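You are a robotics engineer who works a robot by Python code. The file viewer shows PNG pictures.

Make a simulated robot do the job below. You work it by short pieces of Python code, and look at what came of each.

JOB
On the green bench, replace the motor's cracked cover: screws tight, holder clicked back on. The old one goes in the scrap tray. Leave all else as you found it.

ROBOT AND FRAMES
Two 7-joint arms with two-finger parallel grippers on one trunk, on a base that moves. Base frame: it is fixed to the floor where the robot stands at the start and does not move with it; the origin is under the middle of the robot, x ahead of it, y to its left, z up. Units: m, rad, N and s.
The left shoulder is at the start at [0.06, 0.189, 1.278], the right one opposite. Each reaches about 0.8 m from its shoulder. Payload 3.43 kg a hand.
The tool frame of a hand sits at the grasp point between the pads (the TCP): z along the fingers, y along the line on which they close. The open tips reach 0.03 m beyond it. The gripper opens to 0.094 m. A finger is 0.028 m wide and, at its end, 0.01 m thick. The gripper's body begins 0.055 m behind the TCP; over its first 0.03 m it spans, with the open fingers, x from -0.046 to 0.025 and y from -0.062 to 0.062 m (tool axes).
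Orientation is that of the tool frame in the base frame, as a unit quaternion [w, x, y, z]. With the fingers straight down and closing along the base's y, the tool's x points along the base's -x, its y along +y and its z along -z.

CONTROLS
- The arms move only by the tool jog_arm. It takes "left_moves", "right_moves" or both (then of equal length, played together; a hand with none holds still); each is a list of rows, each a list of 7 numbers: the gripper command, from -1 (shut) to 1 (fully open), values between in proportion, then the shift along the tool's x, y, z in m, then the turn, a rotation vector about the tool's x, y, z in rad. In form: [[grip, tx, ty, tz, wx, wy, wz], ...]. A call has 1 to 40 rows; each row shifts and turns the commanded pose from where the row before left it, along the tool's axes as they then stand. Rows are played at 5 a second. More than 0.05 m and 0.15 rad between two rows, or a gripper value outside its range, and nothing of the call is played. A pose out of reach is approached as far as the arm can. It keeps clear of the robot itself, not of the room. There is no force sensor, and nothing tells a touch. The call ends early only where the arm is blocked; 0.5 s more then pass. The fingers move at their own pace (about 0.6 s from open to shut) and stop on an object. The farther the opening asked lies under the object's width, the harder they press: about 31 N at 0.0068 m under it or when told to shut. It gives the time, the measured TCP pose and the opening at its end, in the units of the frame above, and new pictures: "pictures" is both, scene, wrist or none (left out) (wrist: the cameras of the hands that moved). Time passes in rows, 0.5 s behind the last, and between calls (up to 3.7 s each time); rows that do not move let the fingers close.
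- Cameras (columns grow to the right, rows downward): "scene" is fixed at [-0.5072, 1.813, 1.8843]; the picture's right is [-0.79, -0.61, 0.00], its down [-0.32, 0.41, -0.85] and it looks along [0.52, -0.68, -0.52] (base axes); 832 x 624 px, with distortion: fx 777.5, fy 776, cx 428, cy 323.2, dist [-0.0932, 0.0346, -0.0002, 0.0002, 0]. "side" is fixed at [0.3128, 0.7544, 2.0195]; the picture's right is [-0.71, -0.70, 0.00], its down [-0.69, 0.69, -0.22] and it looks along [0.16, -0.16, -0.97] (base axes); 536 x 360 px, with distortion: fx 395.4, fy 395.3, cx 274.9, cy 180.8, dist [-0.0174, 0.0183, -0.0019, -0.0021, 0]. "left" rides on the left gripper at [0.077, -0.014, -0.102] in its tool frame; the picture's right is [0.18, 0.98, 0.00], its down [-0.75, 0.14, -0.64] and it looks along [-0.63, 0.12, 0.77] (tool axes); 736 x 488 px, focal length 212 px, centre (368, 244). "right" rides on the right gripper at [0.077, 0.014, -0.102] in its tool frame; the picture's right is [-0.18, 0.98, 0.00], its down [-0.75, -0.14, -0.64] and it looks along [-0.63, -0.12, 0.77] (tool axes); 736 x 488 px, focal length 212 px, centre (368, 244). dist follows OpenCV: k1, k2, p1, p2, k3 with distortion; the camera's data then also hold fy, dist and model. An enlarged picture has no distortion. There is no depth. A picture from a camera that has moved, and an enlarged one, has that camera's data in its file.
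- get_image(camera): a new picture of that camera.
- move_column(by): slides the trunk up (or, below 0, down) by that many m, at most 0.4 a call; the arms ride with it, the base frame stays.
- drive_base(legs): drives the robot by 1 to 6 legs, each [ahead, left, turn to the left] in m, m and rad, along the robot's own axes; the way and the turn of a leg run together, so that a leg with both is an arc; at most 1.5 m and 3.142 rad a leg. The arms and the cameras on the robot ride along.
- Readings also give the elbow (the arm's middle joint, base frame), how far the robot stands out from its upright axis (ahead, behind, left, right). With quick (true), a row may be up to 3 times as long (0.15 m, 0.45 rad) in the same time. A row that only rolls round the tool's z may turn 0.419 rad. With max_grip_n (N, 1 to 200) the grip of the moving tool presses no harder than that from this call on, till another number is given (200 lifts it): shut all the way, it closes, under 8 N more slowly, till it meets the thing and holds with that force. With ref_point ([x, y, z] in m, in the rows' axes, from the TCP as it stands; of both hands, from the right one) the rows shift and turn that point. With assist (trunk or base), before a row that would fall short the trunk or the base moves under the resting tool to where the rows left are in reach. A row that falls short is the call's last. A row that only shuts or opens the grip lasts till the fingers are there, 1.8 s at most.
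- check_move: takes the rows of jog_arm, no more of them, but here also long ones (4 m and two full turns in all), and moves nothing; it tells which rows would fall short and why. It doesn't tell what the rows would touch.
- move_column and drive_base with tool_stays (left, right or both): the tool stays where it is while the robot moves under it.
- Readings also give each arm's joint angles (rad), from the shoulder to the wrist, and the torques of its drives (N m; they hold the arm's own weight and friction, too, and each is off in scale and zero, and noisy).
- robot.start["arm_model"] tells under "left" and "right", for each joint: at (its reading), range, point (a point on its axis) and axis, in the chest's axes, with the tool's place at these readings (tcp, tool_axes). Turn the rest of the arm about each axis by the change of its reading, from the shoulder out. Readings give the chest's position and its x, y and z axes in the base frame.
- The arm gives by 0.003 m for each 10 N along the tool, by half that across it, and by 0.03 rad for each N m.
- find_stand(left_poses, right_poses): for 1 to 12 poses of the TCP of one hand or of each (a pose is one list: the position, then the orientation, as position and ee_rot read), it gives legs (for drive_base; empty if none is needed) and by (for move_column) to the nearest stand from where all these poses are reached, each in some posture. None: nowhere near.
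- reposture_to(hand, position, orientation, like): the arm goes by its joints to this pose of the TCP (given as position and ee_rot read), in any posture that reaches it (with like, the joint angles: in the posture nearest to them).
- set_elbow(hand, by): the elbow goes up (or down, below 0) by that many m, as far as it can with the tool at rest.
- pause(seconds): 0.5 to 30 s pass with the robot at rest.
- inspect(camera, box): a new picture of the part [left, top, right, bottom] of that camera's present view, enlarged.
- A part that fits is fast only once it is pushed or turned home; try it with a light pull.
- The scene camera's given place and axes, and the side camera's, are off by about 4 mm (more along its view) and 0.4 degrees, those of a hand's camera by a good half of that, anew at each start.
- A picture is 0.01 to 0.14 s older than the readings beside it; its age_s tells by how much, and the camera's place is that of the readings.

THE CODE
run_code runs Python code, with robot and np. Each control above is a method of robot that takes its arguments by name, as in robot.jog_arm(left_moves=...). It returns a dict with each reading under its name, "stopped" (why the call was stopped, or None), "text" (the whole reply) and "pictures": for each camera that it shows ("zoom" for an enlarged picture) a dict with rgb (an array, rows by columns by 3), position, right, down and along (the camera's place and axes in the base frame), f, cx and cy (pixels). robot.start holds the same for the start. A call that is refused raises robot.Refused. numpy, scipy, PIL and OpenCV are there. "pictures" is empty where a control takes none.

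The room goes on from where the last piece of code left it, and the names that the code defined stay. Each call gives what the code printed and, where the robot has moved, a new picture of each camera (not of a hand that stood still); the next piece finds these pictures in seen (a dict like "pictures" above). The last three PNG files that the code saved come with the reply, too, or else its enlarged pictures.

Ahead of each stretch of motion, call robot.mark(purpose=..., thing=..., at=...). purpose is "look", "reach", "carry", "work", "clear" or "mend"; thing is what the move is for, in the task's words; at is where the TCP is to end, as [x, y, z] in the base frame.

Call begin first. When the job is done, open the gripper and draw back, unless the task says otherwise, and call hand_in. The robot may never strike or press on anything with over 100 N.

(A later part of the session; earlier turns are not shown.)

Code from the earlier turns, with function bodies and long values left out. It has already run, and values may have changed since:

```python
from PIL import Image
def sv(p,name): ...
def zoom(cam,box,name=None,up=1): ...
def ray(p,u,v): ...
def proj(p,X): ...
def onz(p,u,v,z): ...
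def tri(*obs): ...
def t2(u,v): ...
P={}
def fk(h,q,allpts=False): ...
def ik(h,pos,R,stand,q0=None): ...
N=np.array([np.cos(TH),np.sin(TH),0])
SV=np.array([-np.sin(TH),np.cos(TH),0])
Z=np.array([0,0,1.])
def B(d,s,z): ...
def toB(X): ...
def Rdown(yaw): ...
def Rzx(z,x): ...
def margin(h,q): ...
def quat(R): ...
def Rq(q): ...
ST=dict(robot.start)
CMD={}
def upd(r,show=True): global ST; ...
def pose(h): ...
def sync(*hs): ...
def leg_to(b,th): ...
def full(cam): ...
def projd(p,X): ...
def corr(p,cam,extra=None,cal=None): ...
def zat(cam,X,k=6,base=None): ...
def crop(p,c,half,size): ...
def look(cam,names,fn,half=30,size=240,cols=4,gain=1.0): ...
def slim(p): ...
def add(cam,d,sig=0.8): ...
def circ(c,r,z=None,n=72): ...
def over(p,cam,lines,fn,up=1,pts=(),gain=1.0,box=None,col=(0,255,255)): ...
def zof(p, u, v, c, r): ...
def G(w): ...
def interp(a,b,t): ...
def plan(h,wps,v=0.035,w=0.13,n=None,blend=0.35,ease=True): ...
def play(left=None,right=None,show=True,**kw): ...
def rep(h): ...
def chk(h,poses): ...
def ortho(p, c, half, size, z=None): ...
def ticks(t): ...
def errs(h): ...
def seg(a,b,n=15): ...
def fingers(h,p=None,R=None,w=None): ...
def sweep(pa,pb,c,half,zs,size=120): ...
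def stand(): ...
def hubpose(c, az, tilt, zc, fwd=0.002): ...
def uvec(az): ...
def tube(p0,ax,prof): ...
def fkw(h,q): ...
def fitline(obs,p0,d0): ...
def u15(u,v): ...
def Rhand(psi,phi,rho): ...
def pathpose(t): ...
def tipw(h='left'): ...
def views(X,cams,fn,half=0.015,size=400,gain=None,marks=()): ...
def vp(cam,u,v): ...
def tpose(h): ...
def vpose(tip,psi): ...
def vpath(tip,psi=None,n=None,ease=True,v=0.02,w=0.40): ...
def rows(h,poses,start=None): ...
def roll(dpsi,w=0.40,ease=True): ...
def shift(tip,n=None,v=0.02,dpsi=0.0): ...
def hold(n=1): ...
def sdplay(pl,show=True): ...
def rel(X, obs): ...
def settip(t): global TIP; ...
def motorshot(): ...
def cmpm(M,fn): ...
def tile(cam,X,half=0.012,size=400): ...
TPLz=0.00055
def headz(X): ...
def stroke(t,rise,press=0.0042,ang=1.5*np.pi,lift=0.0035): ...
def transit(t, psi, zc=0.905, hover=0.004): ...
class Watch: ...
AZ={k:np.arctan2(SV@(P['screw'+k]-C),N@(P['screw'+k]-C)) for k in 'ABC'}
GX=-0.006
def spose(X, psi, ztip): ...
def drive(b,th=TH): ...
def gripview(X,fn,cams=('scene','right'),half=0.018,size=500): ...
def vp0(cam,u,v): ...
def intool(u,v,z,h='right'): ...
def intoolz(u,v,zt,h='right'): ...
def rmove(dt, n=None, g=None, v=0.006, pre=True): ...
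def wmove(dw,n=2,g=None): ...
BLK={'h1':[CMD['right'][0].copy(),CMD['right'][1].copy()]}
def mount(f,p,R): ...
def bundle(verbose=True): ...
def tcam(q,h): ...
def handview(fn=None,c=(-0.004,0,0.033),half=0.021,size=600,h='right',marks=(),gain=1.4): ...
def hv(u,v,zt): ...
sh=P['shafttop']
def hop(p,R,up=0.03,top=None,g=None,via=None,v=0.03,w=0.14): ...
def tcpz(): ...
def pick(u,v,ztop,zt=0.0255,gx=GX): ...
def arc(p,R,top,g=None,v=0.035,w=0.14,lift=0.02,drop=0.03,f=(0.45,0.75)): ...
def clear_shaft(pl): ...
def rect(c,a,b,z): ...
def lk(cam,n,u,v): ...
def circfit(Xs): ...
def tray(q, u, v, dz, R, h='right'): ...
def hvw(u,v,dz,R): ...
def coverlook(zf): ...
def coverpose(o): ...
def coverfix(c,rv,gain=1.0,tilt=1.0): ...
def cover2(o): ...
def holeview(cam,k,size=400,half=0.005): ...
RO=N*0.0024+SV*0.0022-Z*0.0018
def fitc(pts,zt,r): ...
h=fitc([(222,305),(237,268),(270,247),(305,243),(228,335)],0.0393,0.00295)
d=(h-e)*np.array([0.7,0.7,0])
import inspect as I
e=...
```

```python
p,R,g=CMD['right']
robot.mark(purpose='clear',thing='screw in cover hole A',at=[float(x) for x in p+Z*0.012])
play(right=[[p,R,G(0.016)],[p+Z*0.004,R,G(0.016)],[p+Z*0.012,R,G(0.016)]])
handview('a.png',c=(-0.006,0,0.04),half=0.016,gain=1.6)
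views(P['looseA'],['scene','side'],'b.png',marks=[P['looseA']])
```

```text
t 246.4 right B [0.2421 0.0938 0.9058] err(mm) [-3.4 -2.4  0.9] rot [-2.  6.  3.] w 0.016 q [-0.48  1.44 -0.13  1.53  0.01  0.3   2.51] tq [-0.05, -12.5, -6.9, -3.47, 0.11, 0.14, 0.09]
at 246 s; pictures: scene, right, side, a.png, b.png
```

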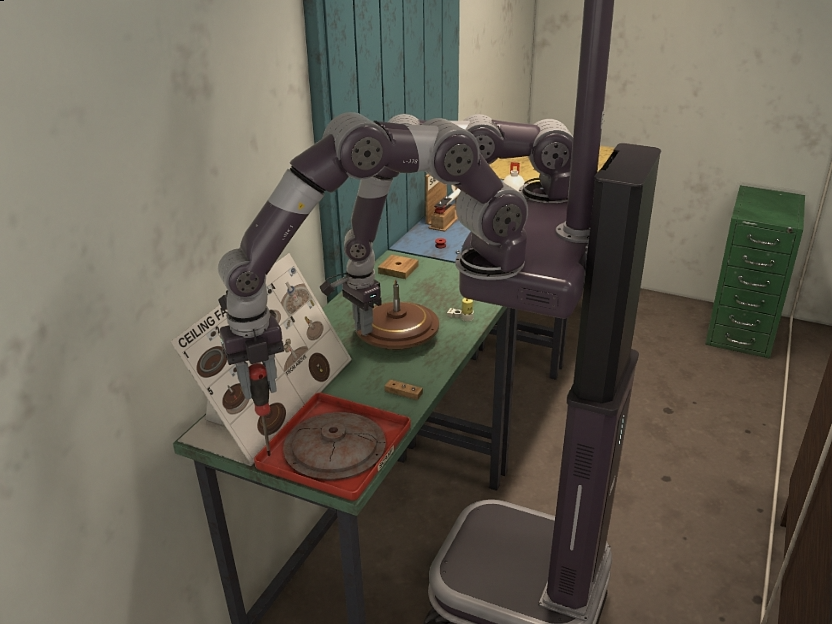

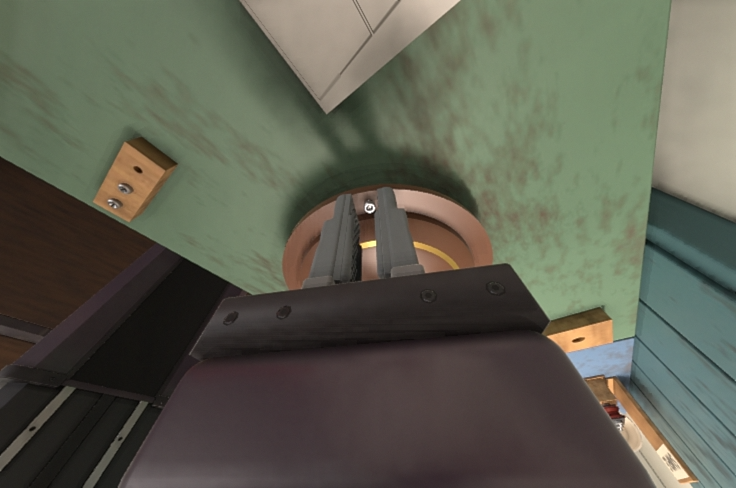

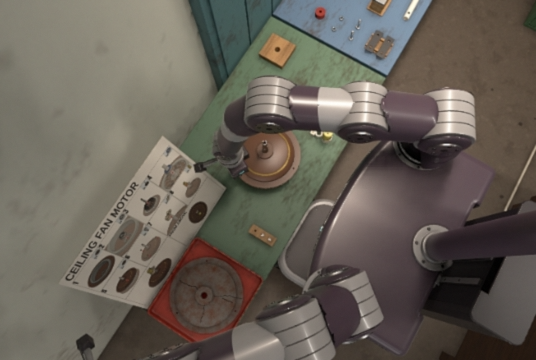

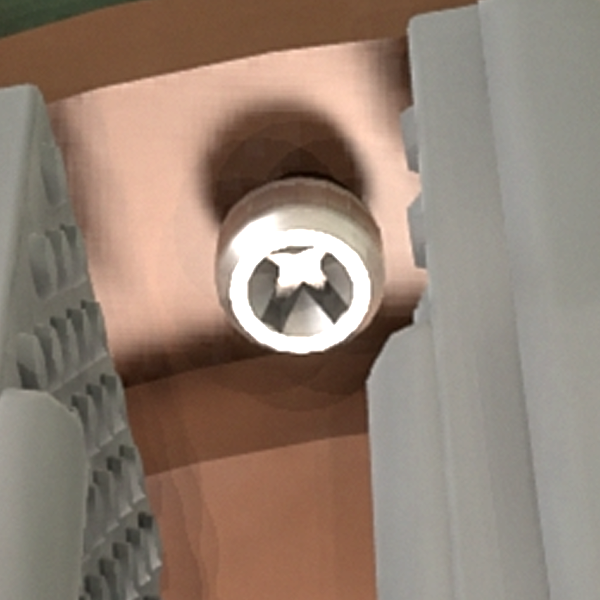

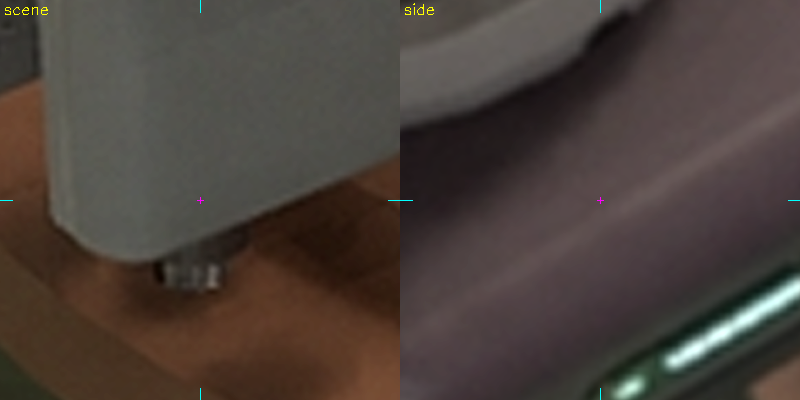

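```python
p,R=spose(P['h3'],np.pi,0.8356+0.011);p=p+RO
pl=arc(p,R,0.935,g=G(0.015),lift=0.012,drop=0.02)
print(len(pl));chk('right',pl)
robot.mark(purpose='reach',thing='screw in the screw block',at=[float(x) for x in p])
play(right=pl)
handview('a.png')
views(P['looseA'],['scene'],'b.png',marks=[P['looseA']],size=500)
```

```text
18
every row is in reach
t 250.6 right B [0.0462 0.2155 0.8767] err(mm) [-2.  -3.5  1.9] rot [-1.  8.  0.] w 0.016 q [-1.04  1.38  0.04  1.65  0.12  0.07  0.92] tq [-0.38, -12.15, -5.37, -1.71, 0.1, 0.01, 0.11]
at 251 s; pictures: scene, right, side, a.png, b.png
```

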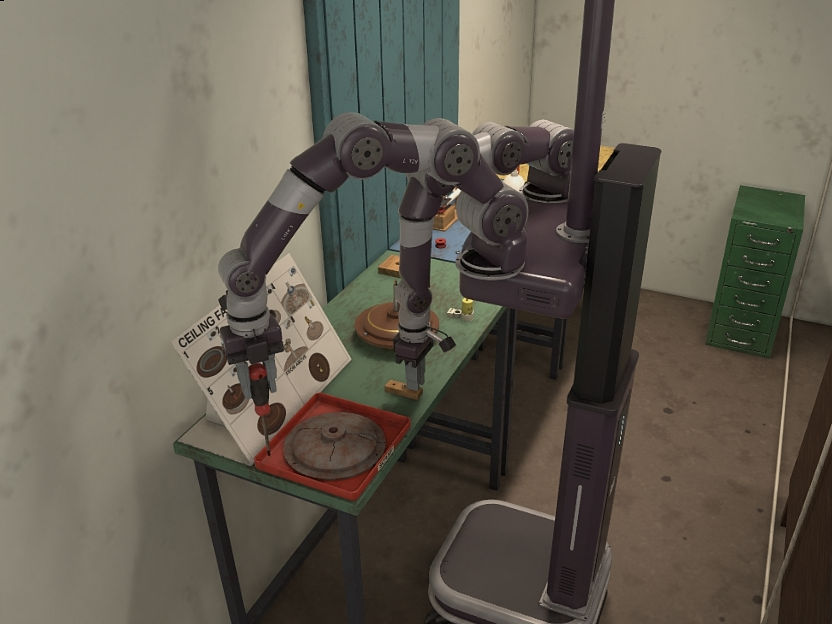

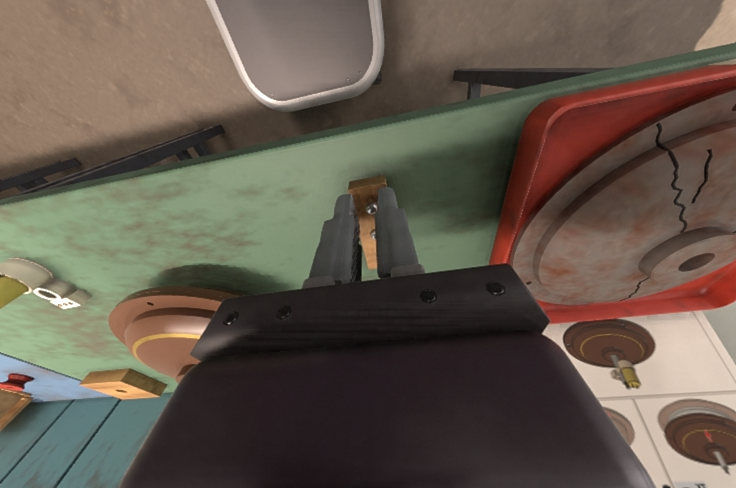

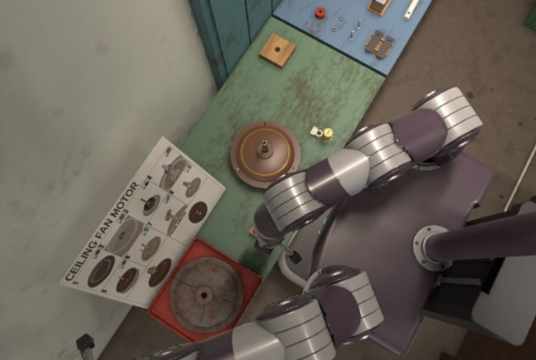

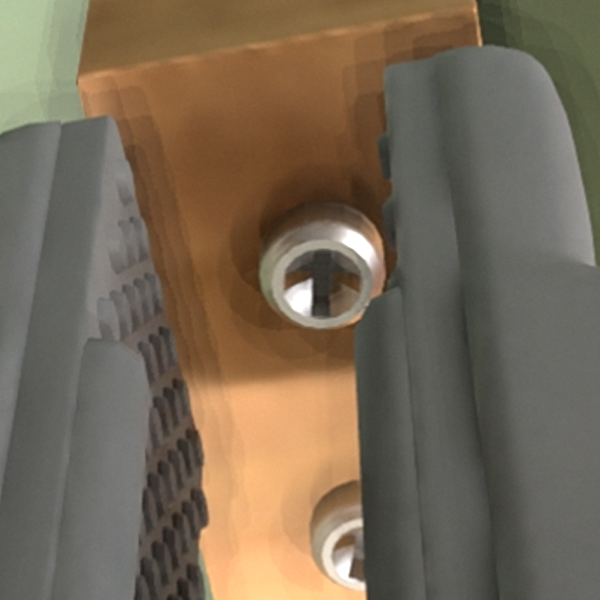

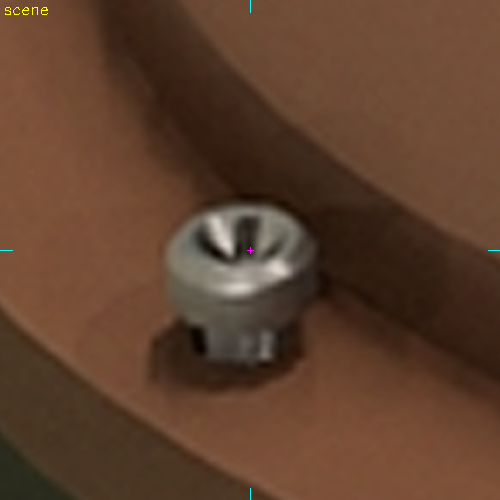

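```python
try: print(headz(P['screwA']), TPLz)
except Exception as e: print(e)
p,R,_=CMD['right']
robot.mark(purpose='reach',thing='screw in the screw block',at=[float(x) for x in p-Z*0.011])
pk=pick(322,283,P['h3'][2]+0.0039,zt=0.0261)
handview('a.png')
```

```text
(0.0036968531468531468, -0.0008383233532934133, 0.8211492300033569) 0.00055
screw in tool [-5.4206  1.4036 37.1306]
t 252.2 right B [0.0435 0.2166 0.8661] err(mm) [-4.1 -3.7  2.3] rot [-0.  4.  0.] w 0.0081 q [-1.05  1.42  0.04  1.62  0.07  0.06  0.98] tq [-0.1, -11.58, -5.71, -2.36, 0.09, 0.12, 0.13]
at 252 s; pictures: scene, right, side, a.png
```

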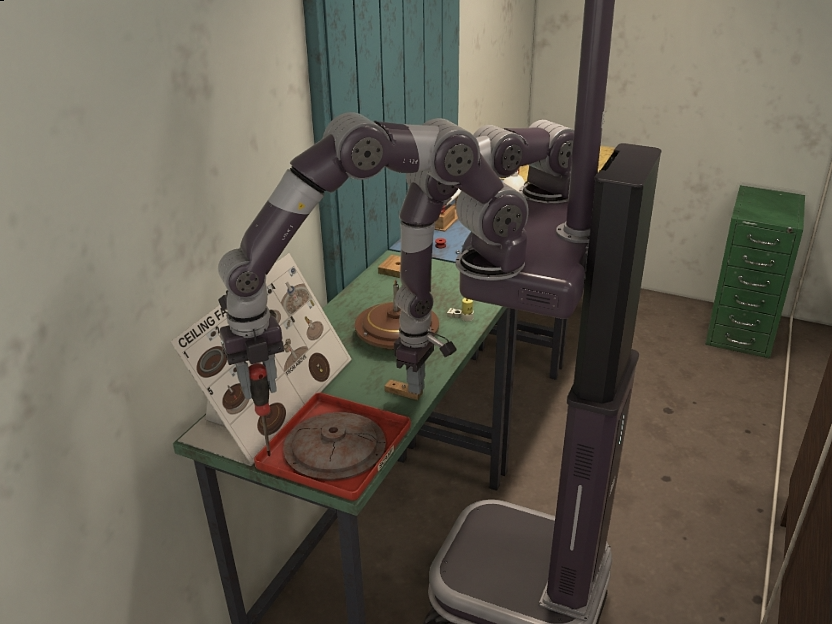

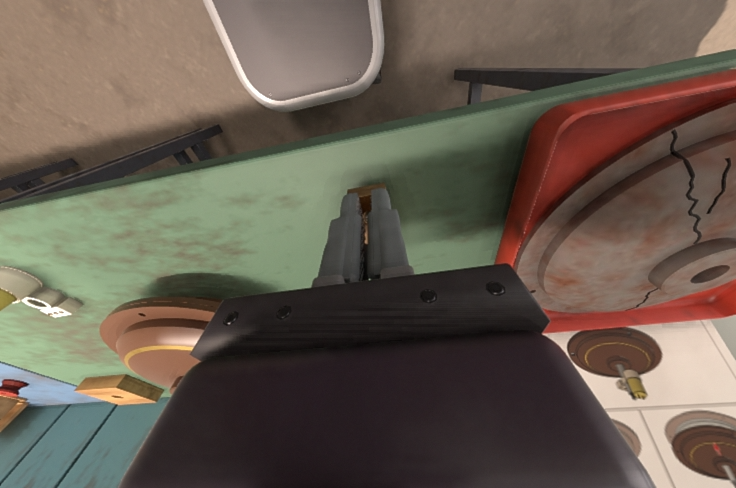

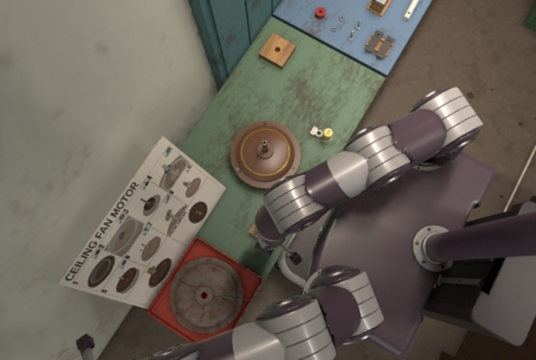

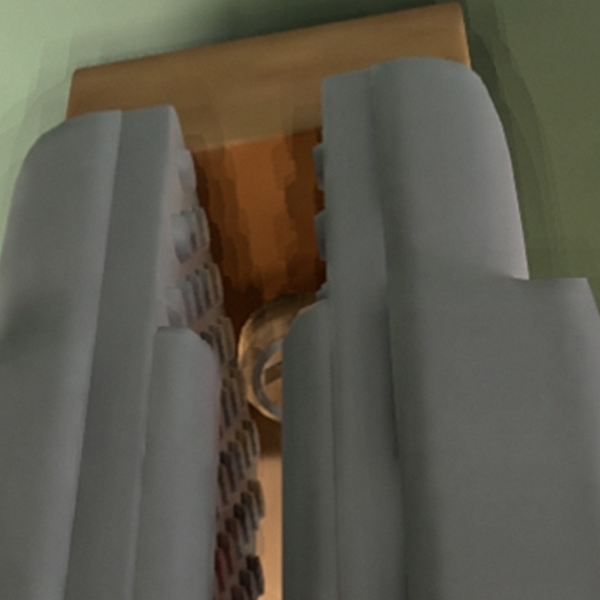

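```python
p0,R0,g=CMD['right']
p,R=spose(P['cB'],AZ['B'],0.8598+0.014);p=p+RO+N*0.0005+SV*0.0005
robot.mark(purpose='carry',thing='screw to cover hole B',at=[float(x) for x in p])
pl=[[p0+Z*z,R0,g] for z in (0.004,0.010,0.02)]
sv=list(CMD['right']);CMD['right']=list(pl[-1])
pl2=plan('right',[(p0+Z*0.045,None,None),(np.r_[p[:2],p[2]+0.018],R,None),(p,None,None)],v=0.03,blend=0.4)
CMD['right']=sv
print(len(pl+pl2))
play(right=pl+pl2)
handview('a.png',c=(-0.006,0,0.04),half=0.012,gain=1.6)
views(P['cB']+Z*0.005,['scene'],'b.png',marks=[P['cB']],size=500)
```

```text
14
t 256.0 right B [ 0.0945 -0.0027  0.9035] err(mm) [-2.9 -3.1  1.5] rot [-1.  8. -3.] w 0.0081 q [-0.42  1.17  0.3   1.99 -0.01 -0.3   0.37] tq [-0.33, -9.66, -3.98, -0.54, 0.08, 0.06, 0.18]
at 256 s; pictures: scene, right, side, a.png, b.png
```

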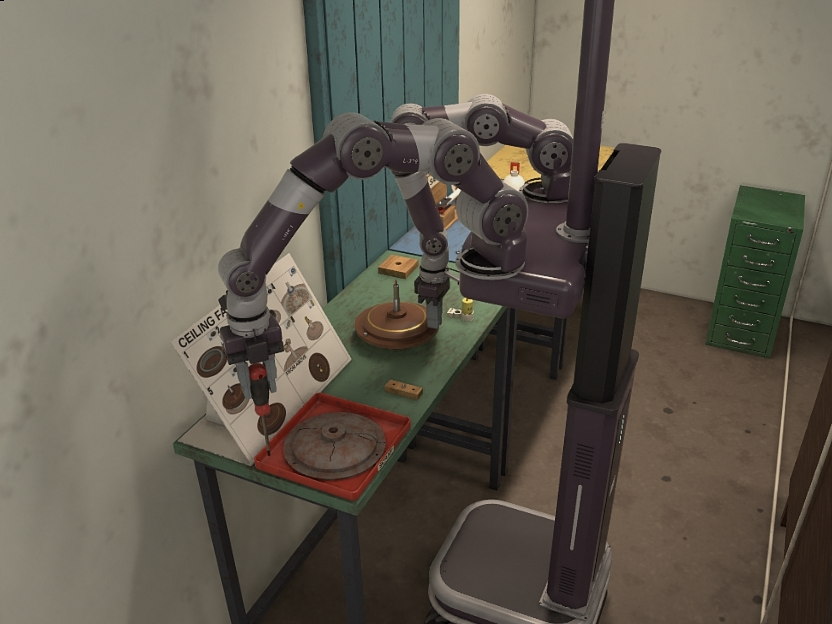

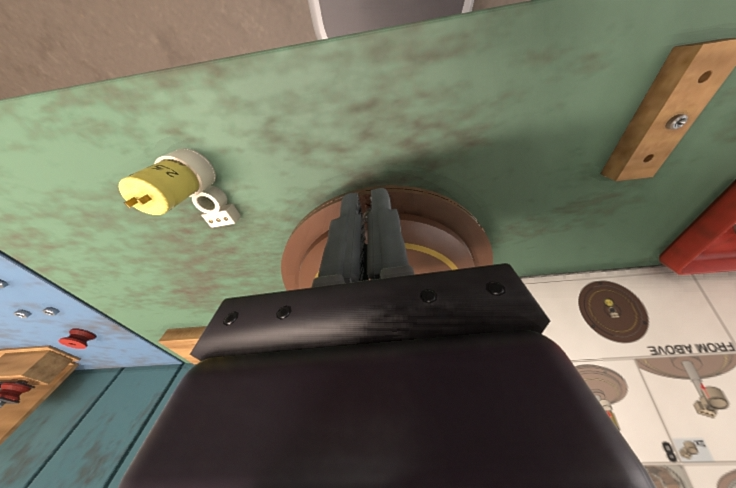

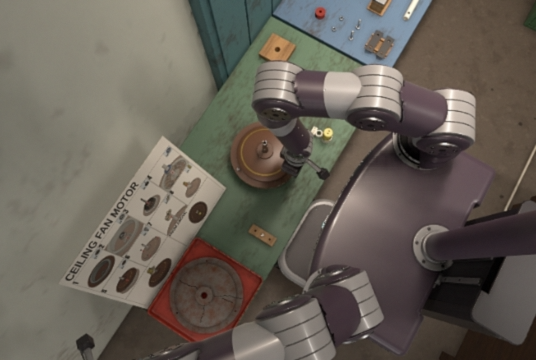

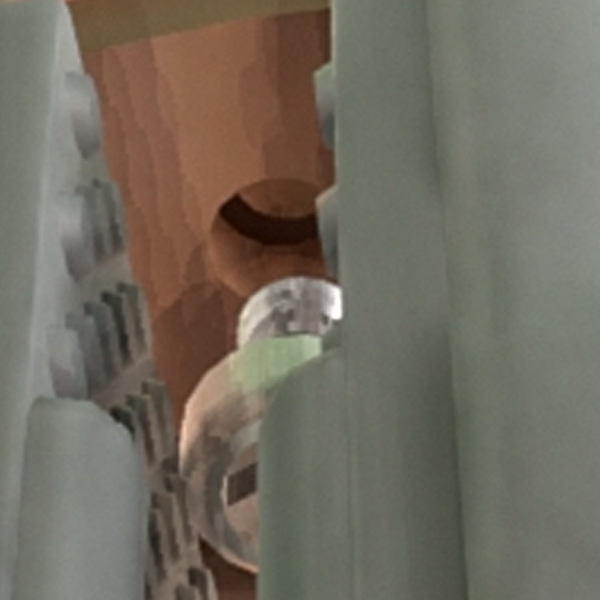

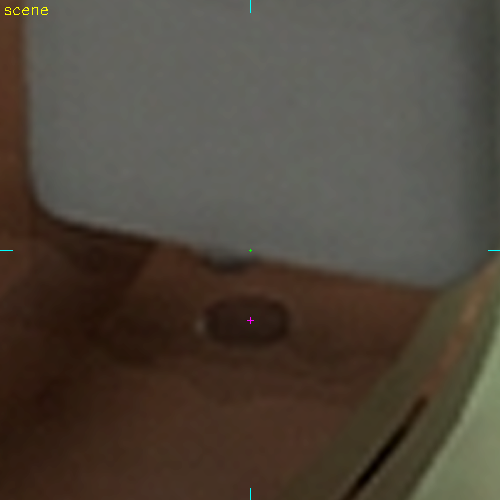

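```python
h=fitc([(210,240),(218,207),(240,188),(270,179),(300,179),(216,272),(235,292)],tcpz()-0.8598,0.00295)
e=fitc([(238,335),(241,310),(258,290),(280,279),(305,276),(330,283)],0.0382,0.00235)
print((h-e)*1000)
```

```text
circle [-5.44 -0.65] z 43.8 res [-0.08  0.05  0.02 -0.04  0.03  0.03  0.02]
circle [-6.2  -0.14] z 38.2 res [ 0.03  0.03 -0.03 -0.03  0.01  0.05]
[ 0.7603 -0.515   5.6   ]
at 256 s; pictures: none, as the robot has not moved
```

```python
play(right=rmove(h-e-np.array([0,0,0.0012]),n=2))
handview('a.png',c=(-0.006,0,0.04),half=0.012,gain=1.8)
```

```text
t 256.6 right B [ 0.0944 -0.0032  0.8988] err(mm) [-2.3 -3.   1.2] rot [-1. 10. -3.] w 0.0081 q [-0.41  1.18  0.3   1.98 -0.01 -0.31  0.37] tq [-0.02, -9.96, -3.79, -0.12, 0.1, 0.01, 0.13]
at 257 s; pictures: scene, right, side, a.png
```

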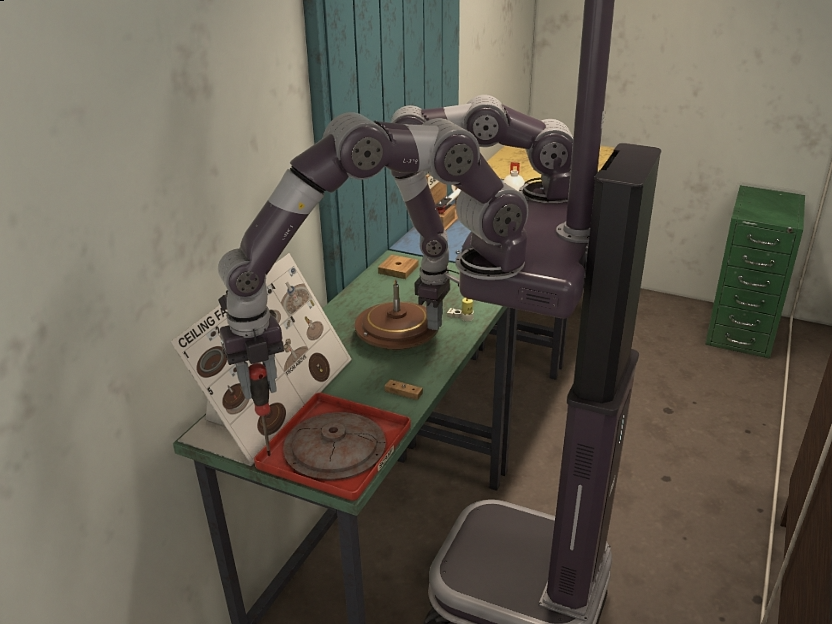

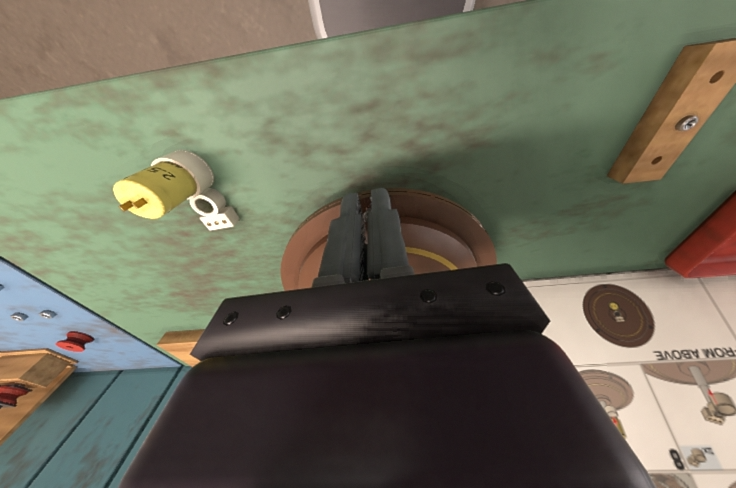

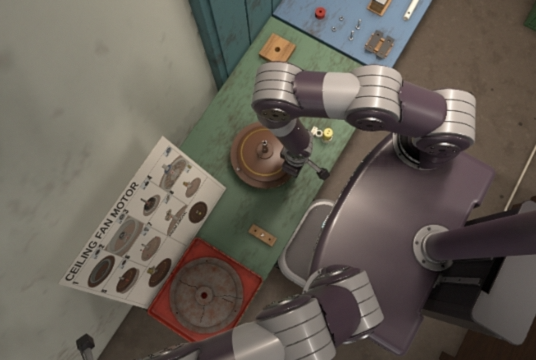

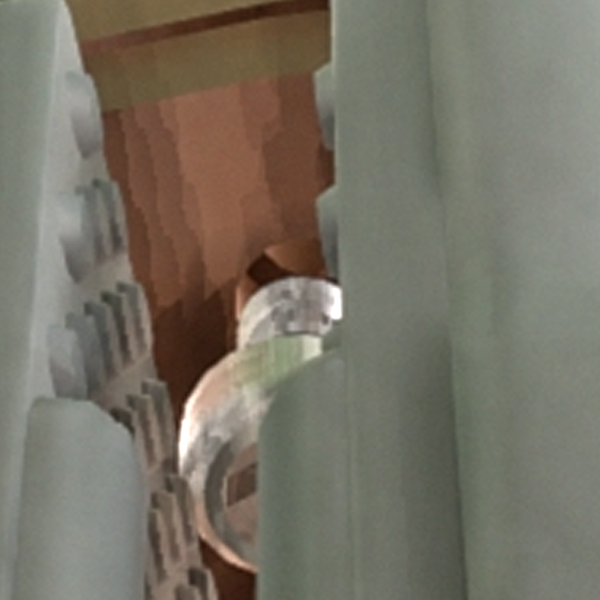

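```python
h=fitc([(236,300),(245,270),(265,250),(290,241),(318,240)],tcpz()-0.8598,0.00295)
d=h-e;print(d*1000)
play(right=rmove(np.array([d[0]+0.0002,d[1],0.0053]),n=3))
handview('a.png',c=(-0.006,0,0.04),half=0.012,gain=1.8)
```

```text
circle [-5.84  0.4 ] z 39.3 res [-0.05  0.02  0.05 -0.01 -0.04]
[0.3665 0.5355 1.05  ]
t 257.5 right B [ 0.093  -0.0016  0.8941] err(mm) [-3.1 -2.   1.8] rot [-3. 10. -3.] w 0.0082 q [-0.42  1.2   0.3   1.96 -0.01 -0.31  0.37] tq [-0.14, -10.63, -4.24, -0.57, 0.13, -0.09, 0.17]
at 257 s; pictures: scene, right, side, a.png
```

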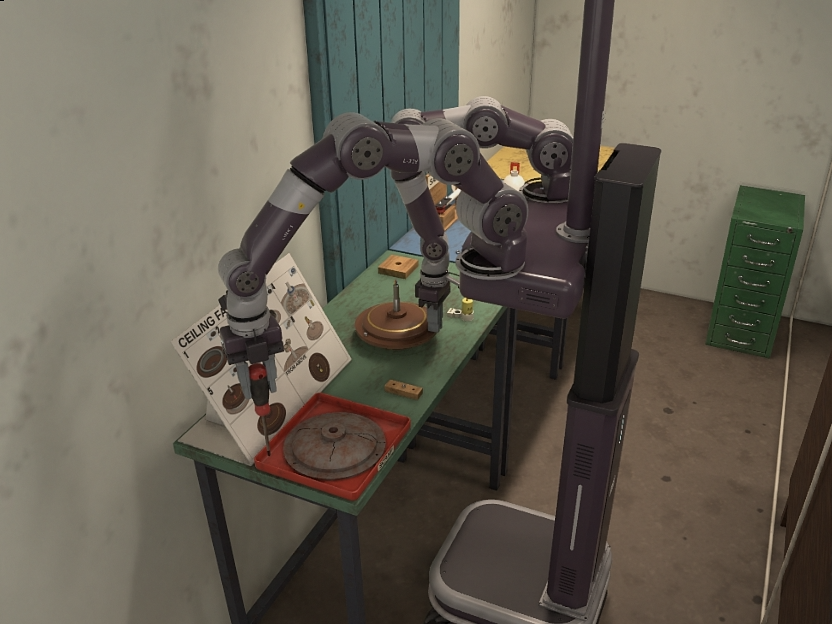

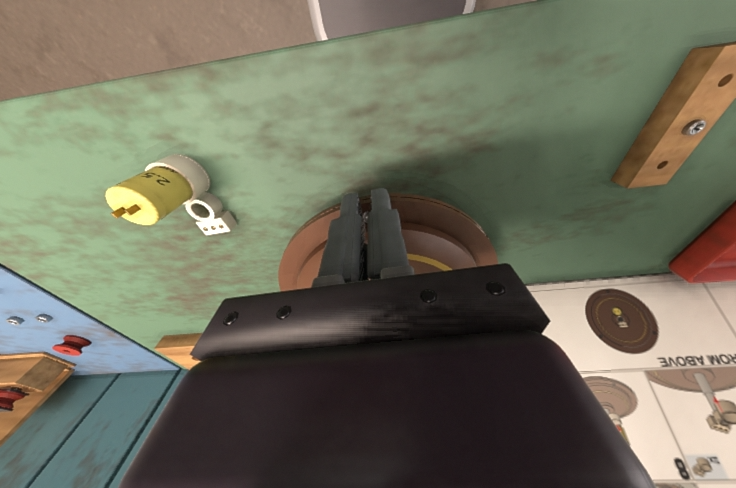

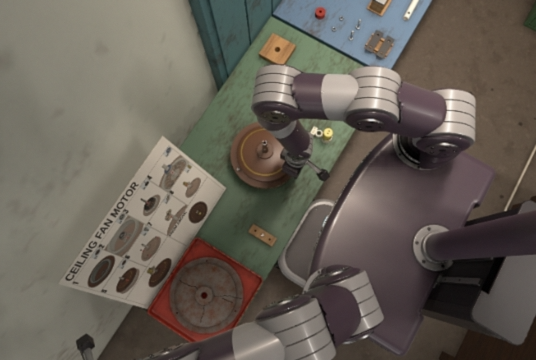

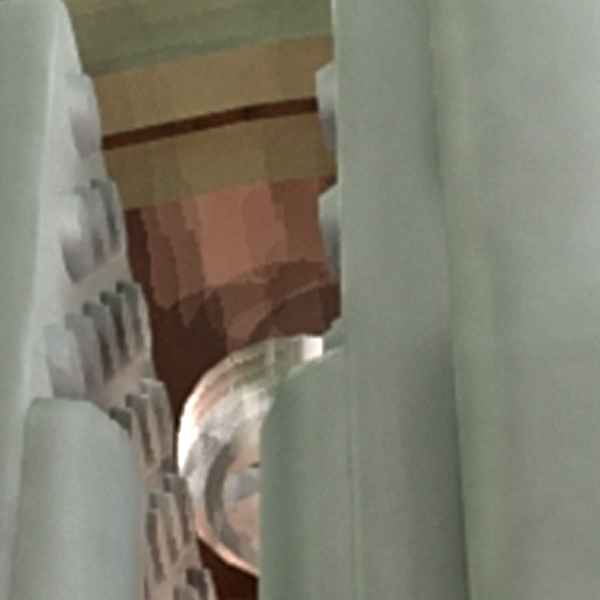

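```python
p0,R0,g=CMD['right']
robot.mark(purpose='clear',thing='screw in cover hole B',at=[float(x) for x in p0+Z*0.012])
play(right=[[p0,R0,G(0.016)],[p0+Z*0.004,R0,G(0.016)],[p0+Z*0.012,R0,G(0.016)]])
handview('b.png',c=(-0.006,0,0.04),half=0.016,gain=1.6)
p,R=spose(P['h2'],np.radians(240),0.8356+0.011);p=p+RO+N*0.0005+SV*0.0005
pl=arc(p,R,0.93,g=G(0.016),lift=0.012,drop=0.02)
print(len(pl));chk('right',pl)
robot.mark(purpose='reach',thing='screw in the screw block',at=[float(x) for x in p])
play(right=pl)
handview('a.png')
im=np.hstack([views(P[k],['scene'],None,marks=[P[k]],size=500) for k in ('looseA','looseB')]);Image.fromarray(im).save('c.png')
print(headz(P['screwA']),headz(P['screwB']))
```

```text
t 258.9 right B [ 0.0921 -0.0019  0.9046] err(mm) [-4.  -2.3  0.3] rot [-1.  4. -1.] w 0.0161 q [-0.42  1.16  0.3   2.   -0.01 -0.32  0.37] tq [-0.36, -9.82, -3.97, -0.06, 0.1, 0.09, 0.14]
10
every row is in reach
t 261.5 right B [0.0734 0.211  0.8768] err(mm) [-3.2 -3.2  2. ] rot [3. 2. 5.] w 0.0161 q [-0.97  1.38  0.08  1.58  0.02  0.11 -0.1 ] tq [-0.23, -12.32, -5.56, -1.92, 0.09, -0.03, 0.09]
(0.0036968531468531468, -0.0008383233532934133, 0.8201239705085754) (0.003277272727272727, -0.00023952095808383233, 0.8069289922714233)
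at 262 s; pictures: scene, right, side, b.png, a.png, c.png
```

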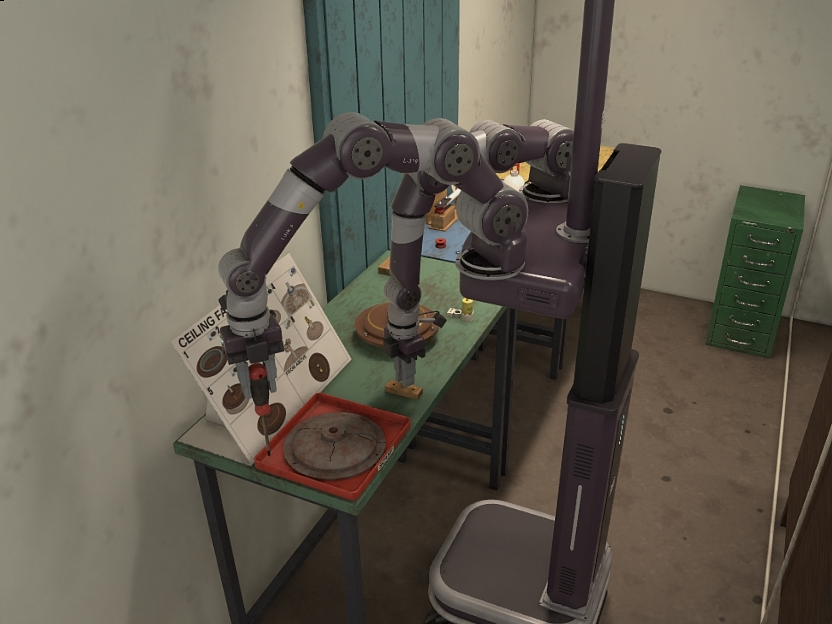

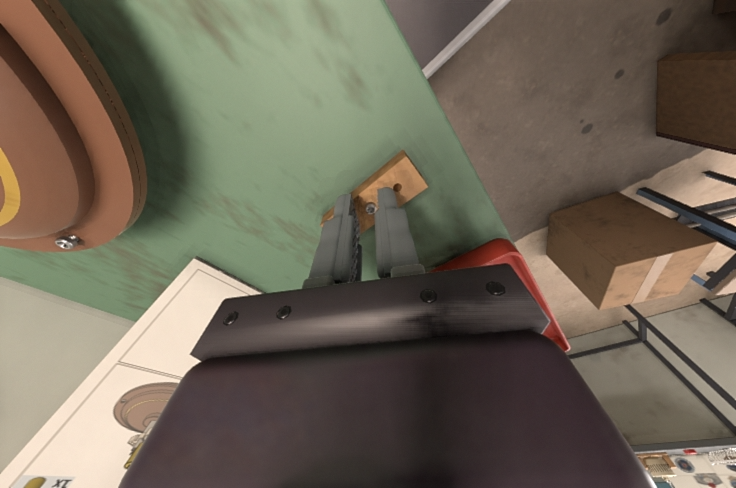

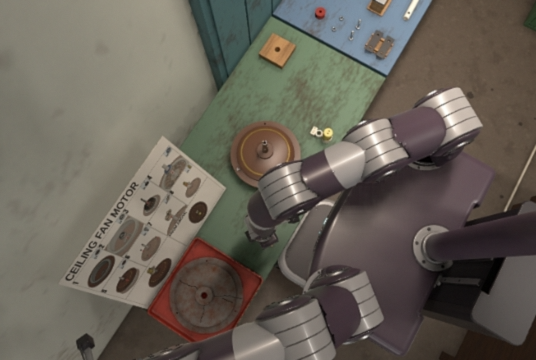

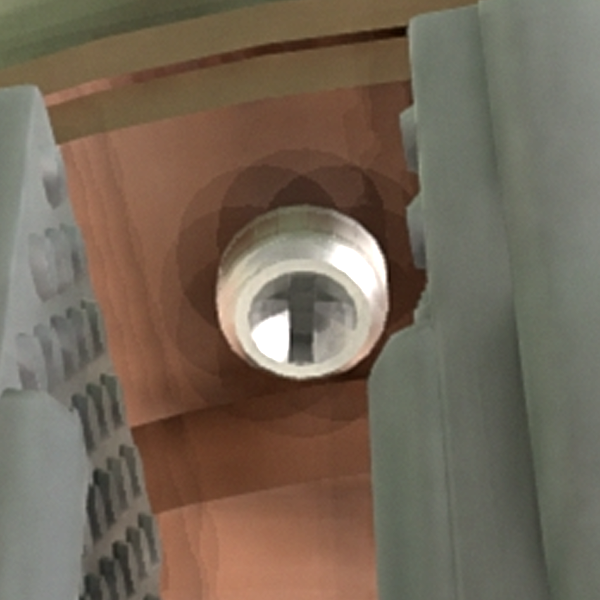

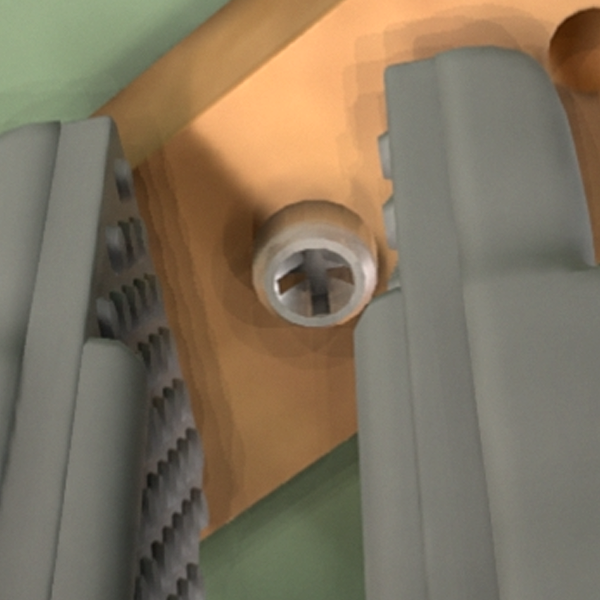

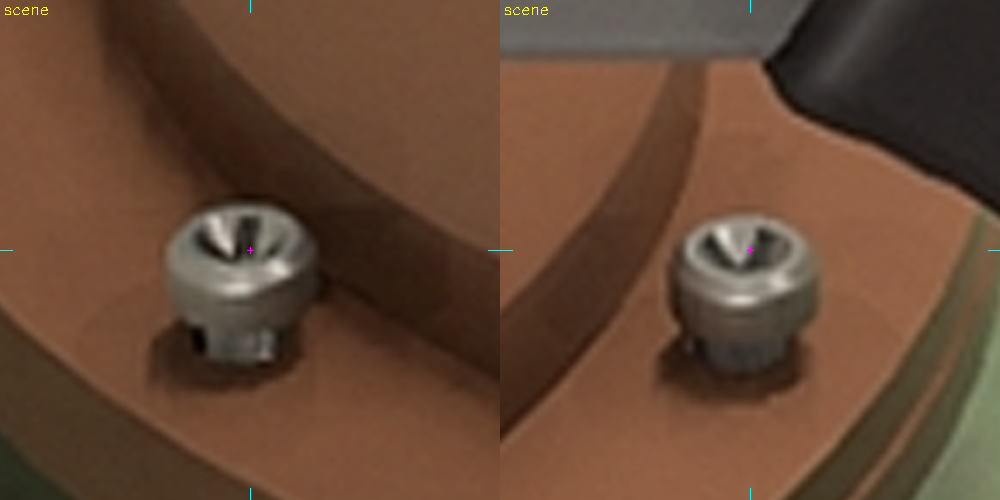

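```python
p,R,_=CMD['right']
robot.mark(purpose='reach',thing='screw in the screw block',at=[float(x) for x in p-Z*0.011])
pk=pick(315,282,P['h2'][2]+0.0039,zt=0.0261)
handview('a.png')
```

```text
screw in tool [-5.2822  0.9188 37.1922]
t 263.4 right B [0.0733 0.2122 0.8662] err(mm) [-2.2 -1.9  2.5] rot [0. 0. 0.] w 0.0082 q [-0.98  1.41  0.08  1.55  0.    0.11 -0.07] tq [-0.8, -10.57, -5.41, -2.15, 0.07, 0.13, 0.18]
at 263 s; pictures: scene, right, side, a.png
```

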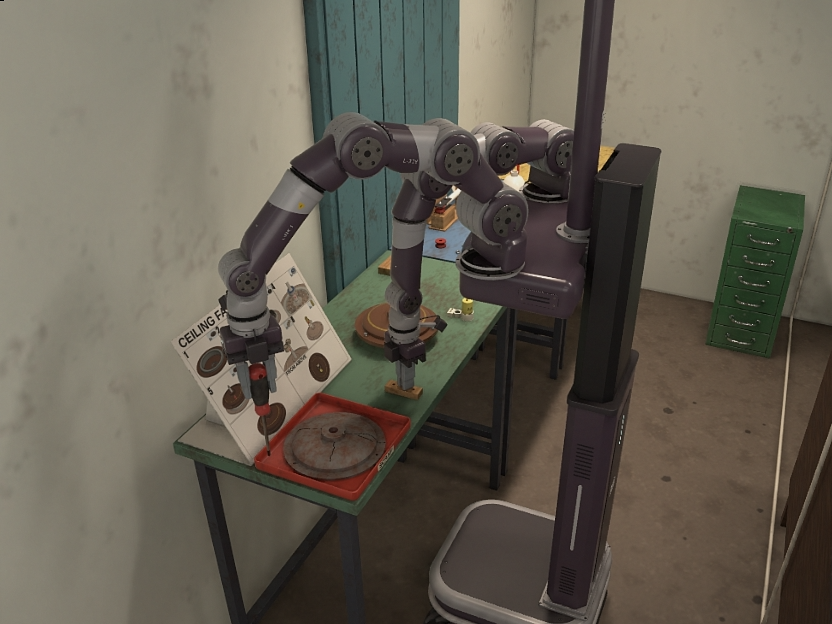

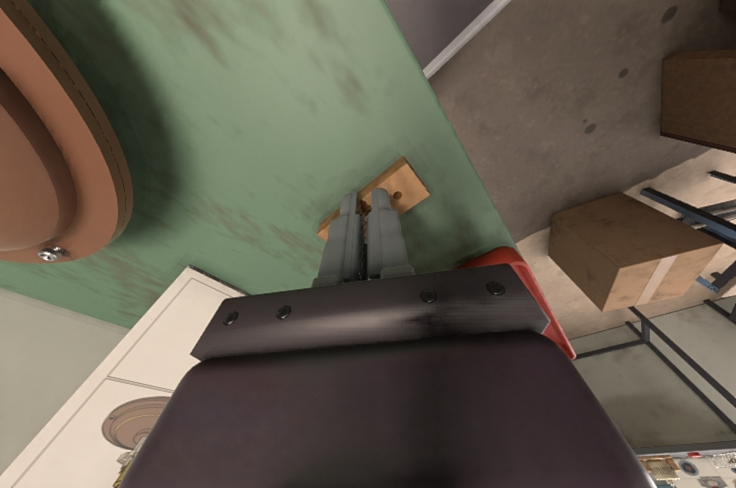

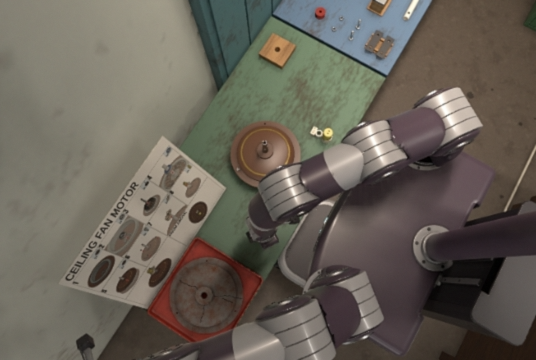

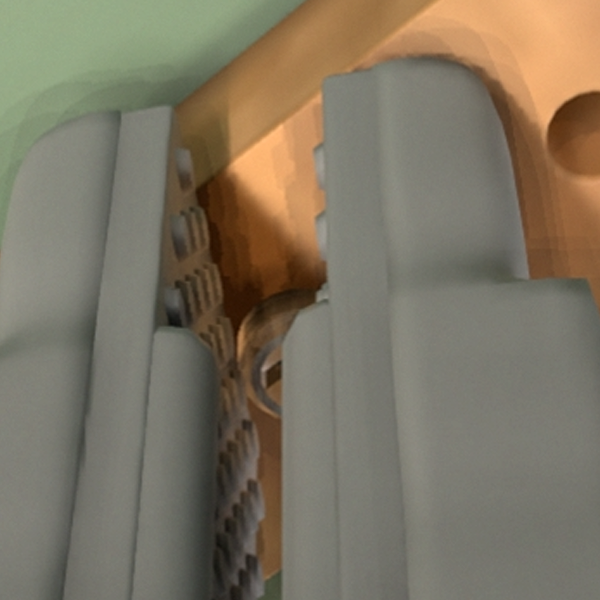

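```python
p0,R0,g=CMD['right']
p,R=spose(P['cC'],AZ['C'],0.8598+0.014);p=p+RO+N*0.0005+SV*0.0005
pl=[[p0+Z*z,R0,g] for z in (0.004,0.010,0.02)]
sv=list(CMD['right']);CMD['right']=list(pl[-1])
pl2=arc(p,R,1.05,lift=0.05,drop=0.07,f=(0.45,0.97),v=0.04)
CMD['right']=sv
for a in pl2: print(toB(a[0]),round(np.linalg.norm((a[0]-sh)[:2]),3))
chk('right',pl+pl2)
```

```text
[0.0755 0.214  0.8966] 0.243
[0.077  0.2117 0.9234] 0.24
[0.0902 0.19   0.9527] 0.215
[0.106  0.1643 0.9773] 0.185
[0.1223 0.1378 1.0007] 0.154
[0.1393 0.1101 1.0222] 0.121
[0.1579 0.0799 1.0383] 0.086
[0.1776 0.0477 1.0476] 0.048
[0.198  0.0146 1.05  ] 0.011
[ 0.2184 -0.0186  1.0498] 0.031
[ 0.2385 -0.0514  1.0444] 0.069
[ 0.2528 -0.0747  1.0197] 0.096
[ 0.2553 -0.0787  0.9811] 0.101
[ 0.2561 -0.0802  0.9421] 0.103
[ 0.2561 -0.0802  0.9149] 0.103
[ 0.2561 -0.0802  0.902 ] 0.103
every row is in reach
at 263 s; pictures: scene, side
```

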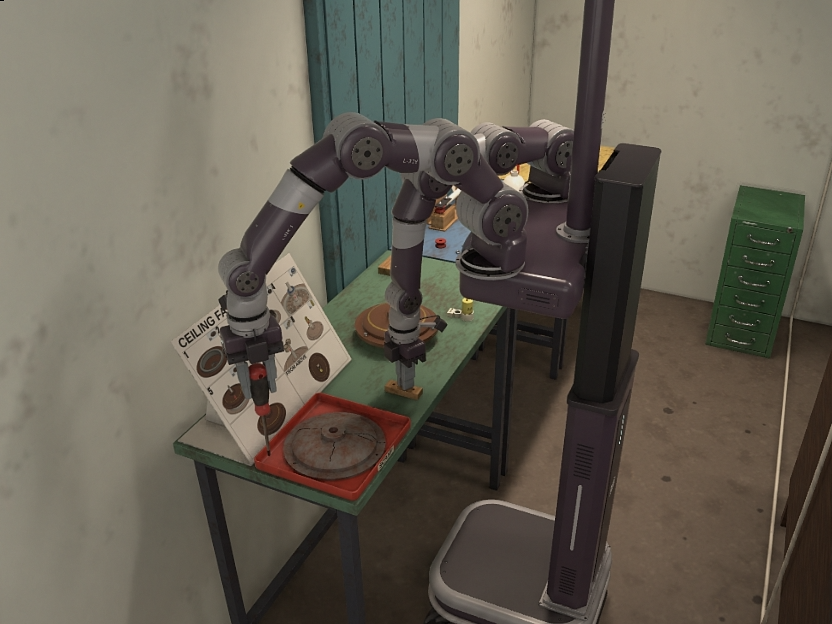

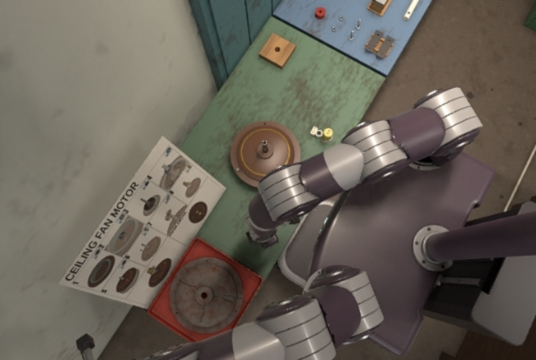

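```python
robot.mark(purpose='carry',thing='screw to cover hole C',at=[float(x) for x in p])
play(right=pl+pl2)
handview('a.png',c=(-0.006,0,0.04),half=0.012,gain=1.6)
```

```text
t 267.9 right B [ 0.2536 -0.0821  0.9018] err(mm) [-2.5 -2.  -0.2] rot [ 1.  4. -0.] w 0.0082 q [-0.06  1.27  0.15  1.55  0.02  0.18 -2.1 ] tq [0.21, -11.92, -5.97, -2.37, 0.07, 0.02, 0.15]
at 268 s; pictures: scene, right, side, a.png
```

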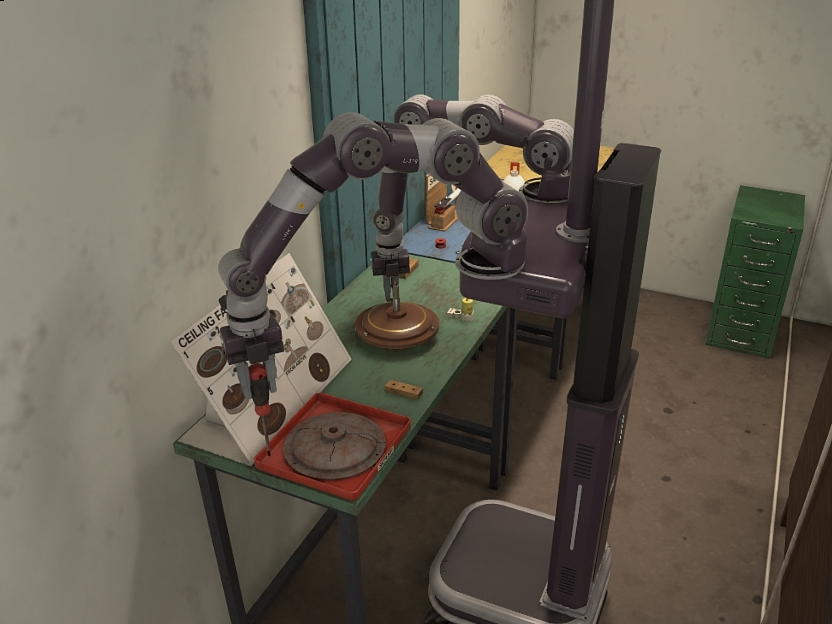

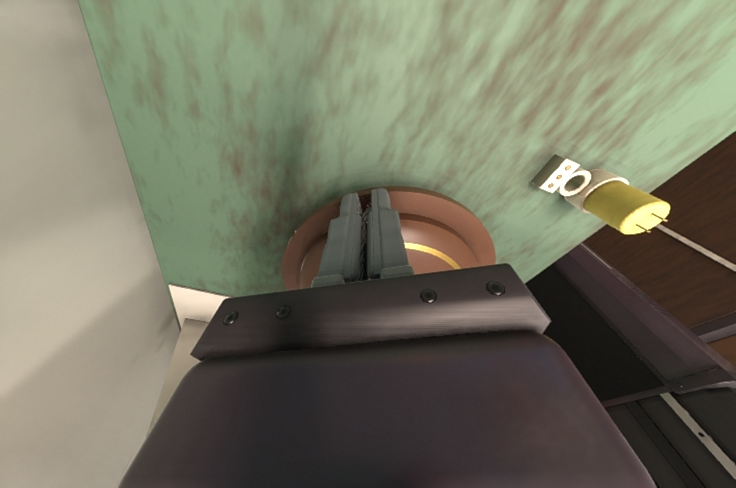

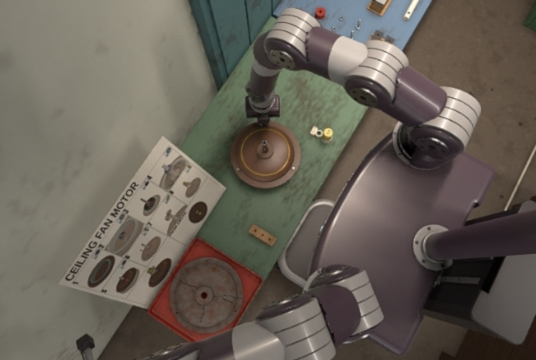

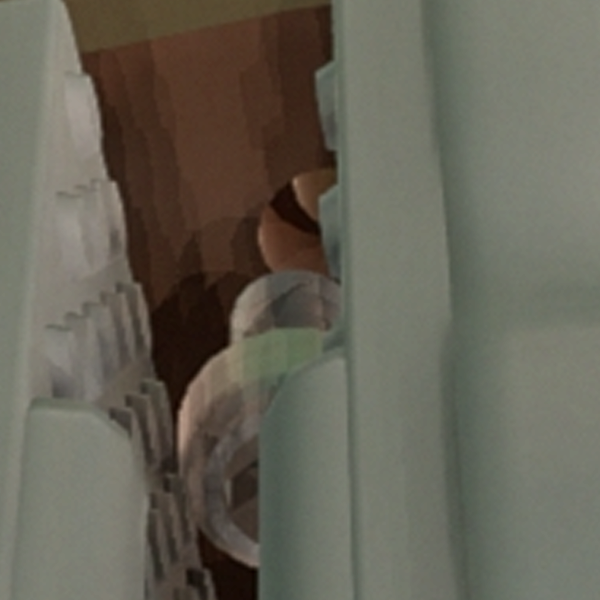

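```python
h=fitc([(259,230),(266,203),(285,182),(305,173),(328,169),(263,255),(272,271)],tcpz()-0.8598,0.00295)
e=fitc([(231,335),(233,310),(248,287),(270,274),(297,269),(325,276)],0.0382,0.00235)
print((h-e)*1000)
play(right=rmove(h-e-np.array([0,0,0.0012]),n=2))
handview('a.png',c=(-0.006,0,0.04),half=0.012,gain=2.0)
```

```text
circle [-4.95  1.52] z 43.0 res [-0.03  0.03  0.04 -0.01 -0.04 -0.02  0.  ]
circle [-5.87 -0.33] z 38.2 res [ 0.11  0.   -0.05 -0.05  0.03  0.1 ]
[0.9161 1.8556 4.75  ]
t 268.5 right B [ 0.2529 -0.0845  0.8993] err(mm) [-2.2 -2.6  0.9] rot [1. 4. 2.] w 0.0082 q [-0.05  1.28  0.15  1.54  0.02  0.17 -2.12] tq [0.17, -11.99, -6.34, -2.74, 0.06, 0.01, 0.16]
at 269 s; pictures: scene, right, side, a.png
```

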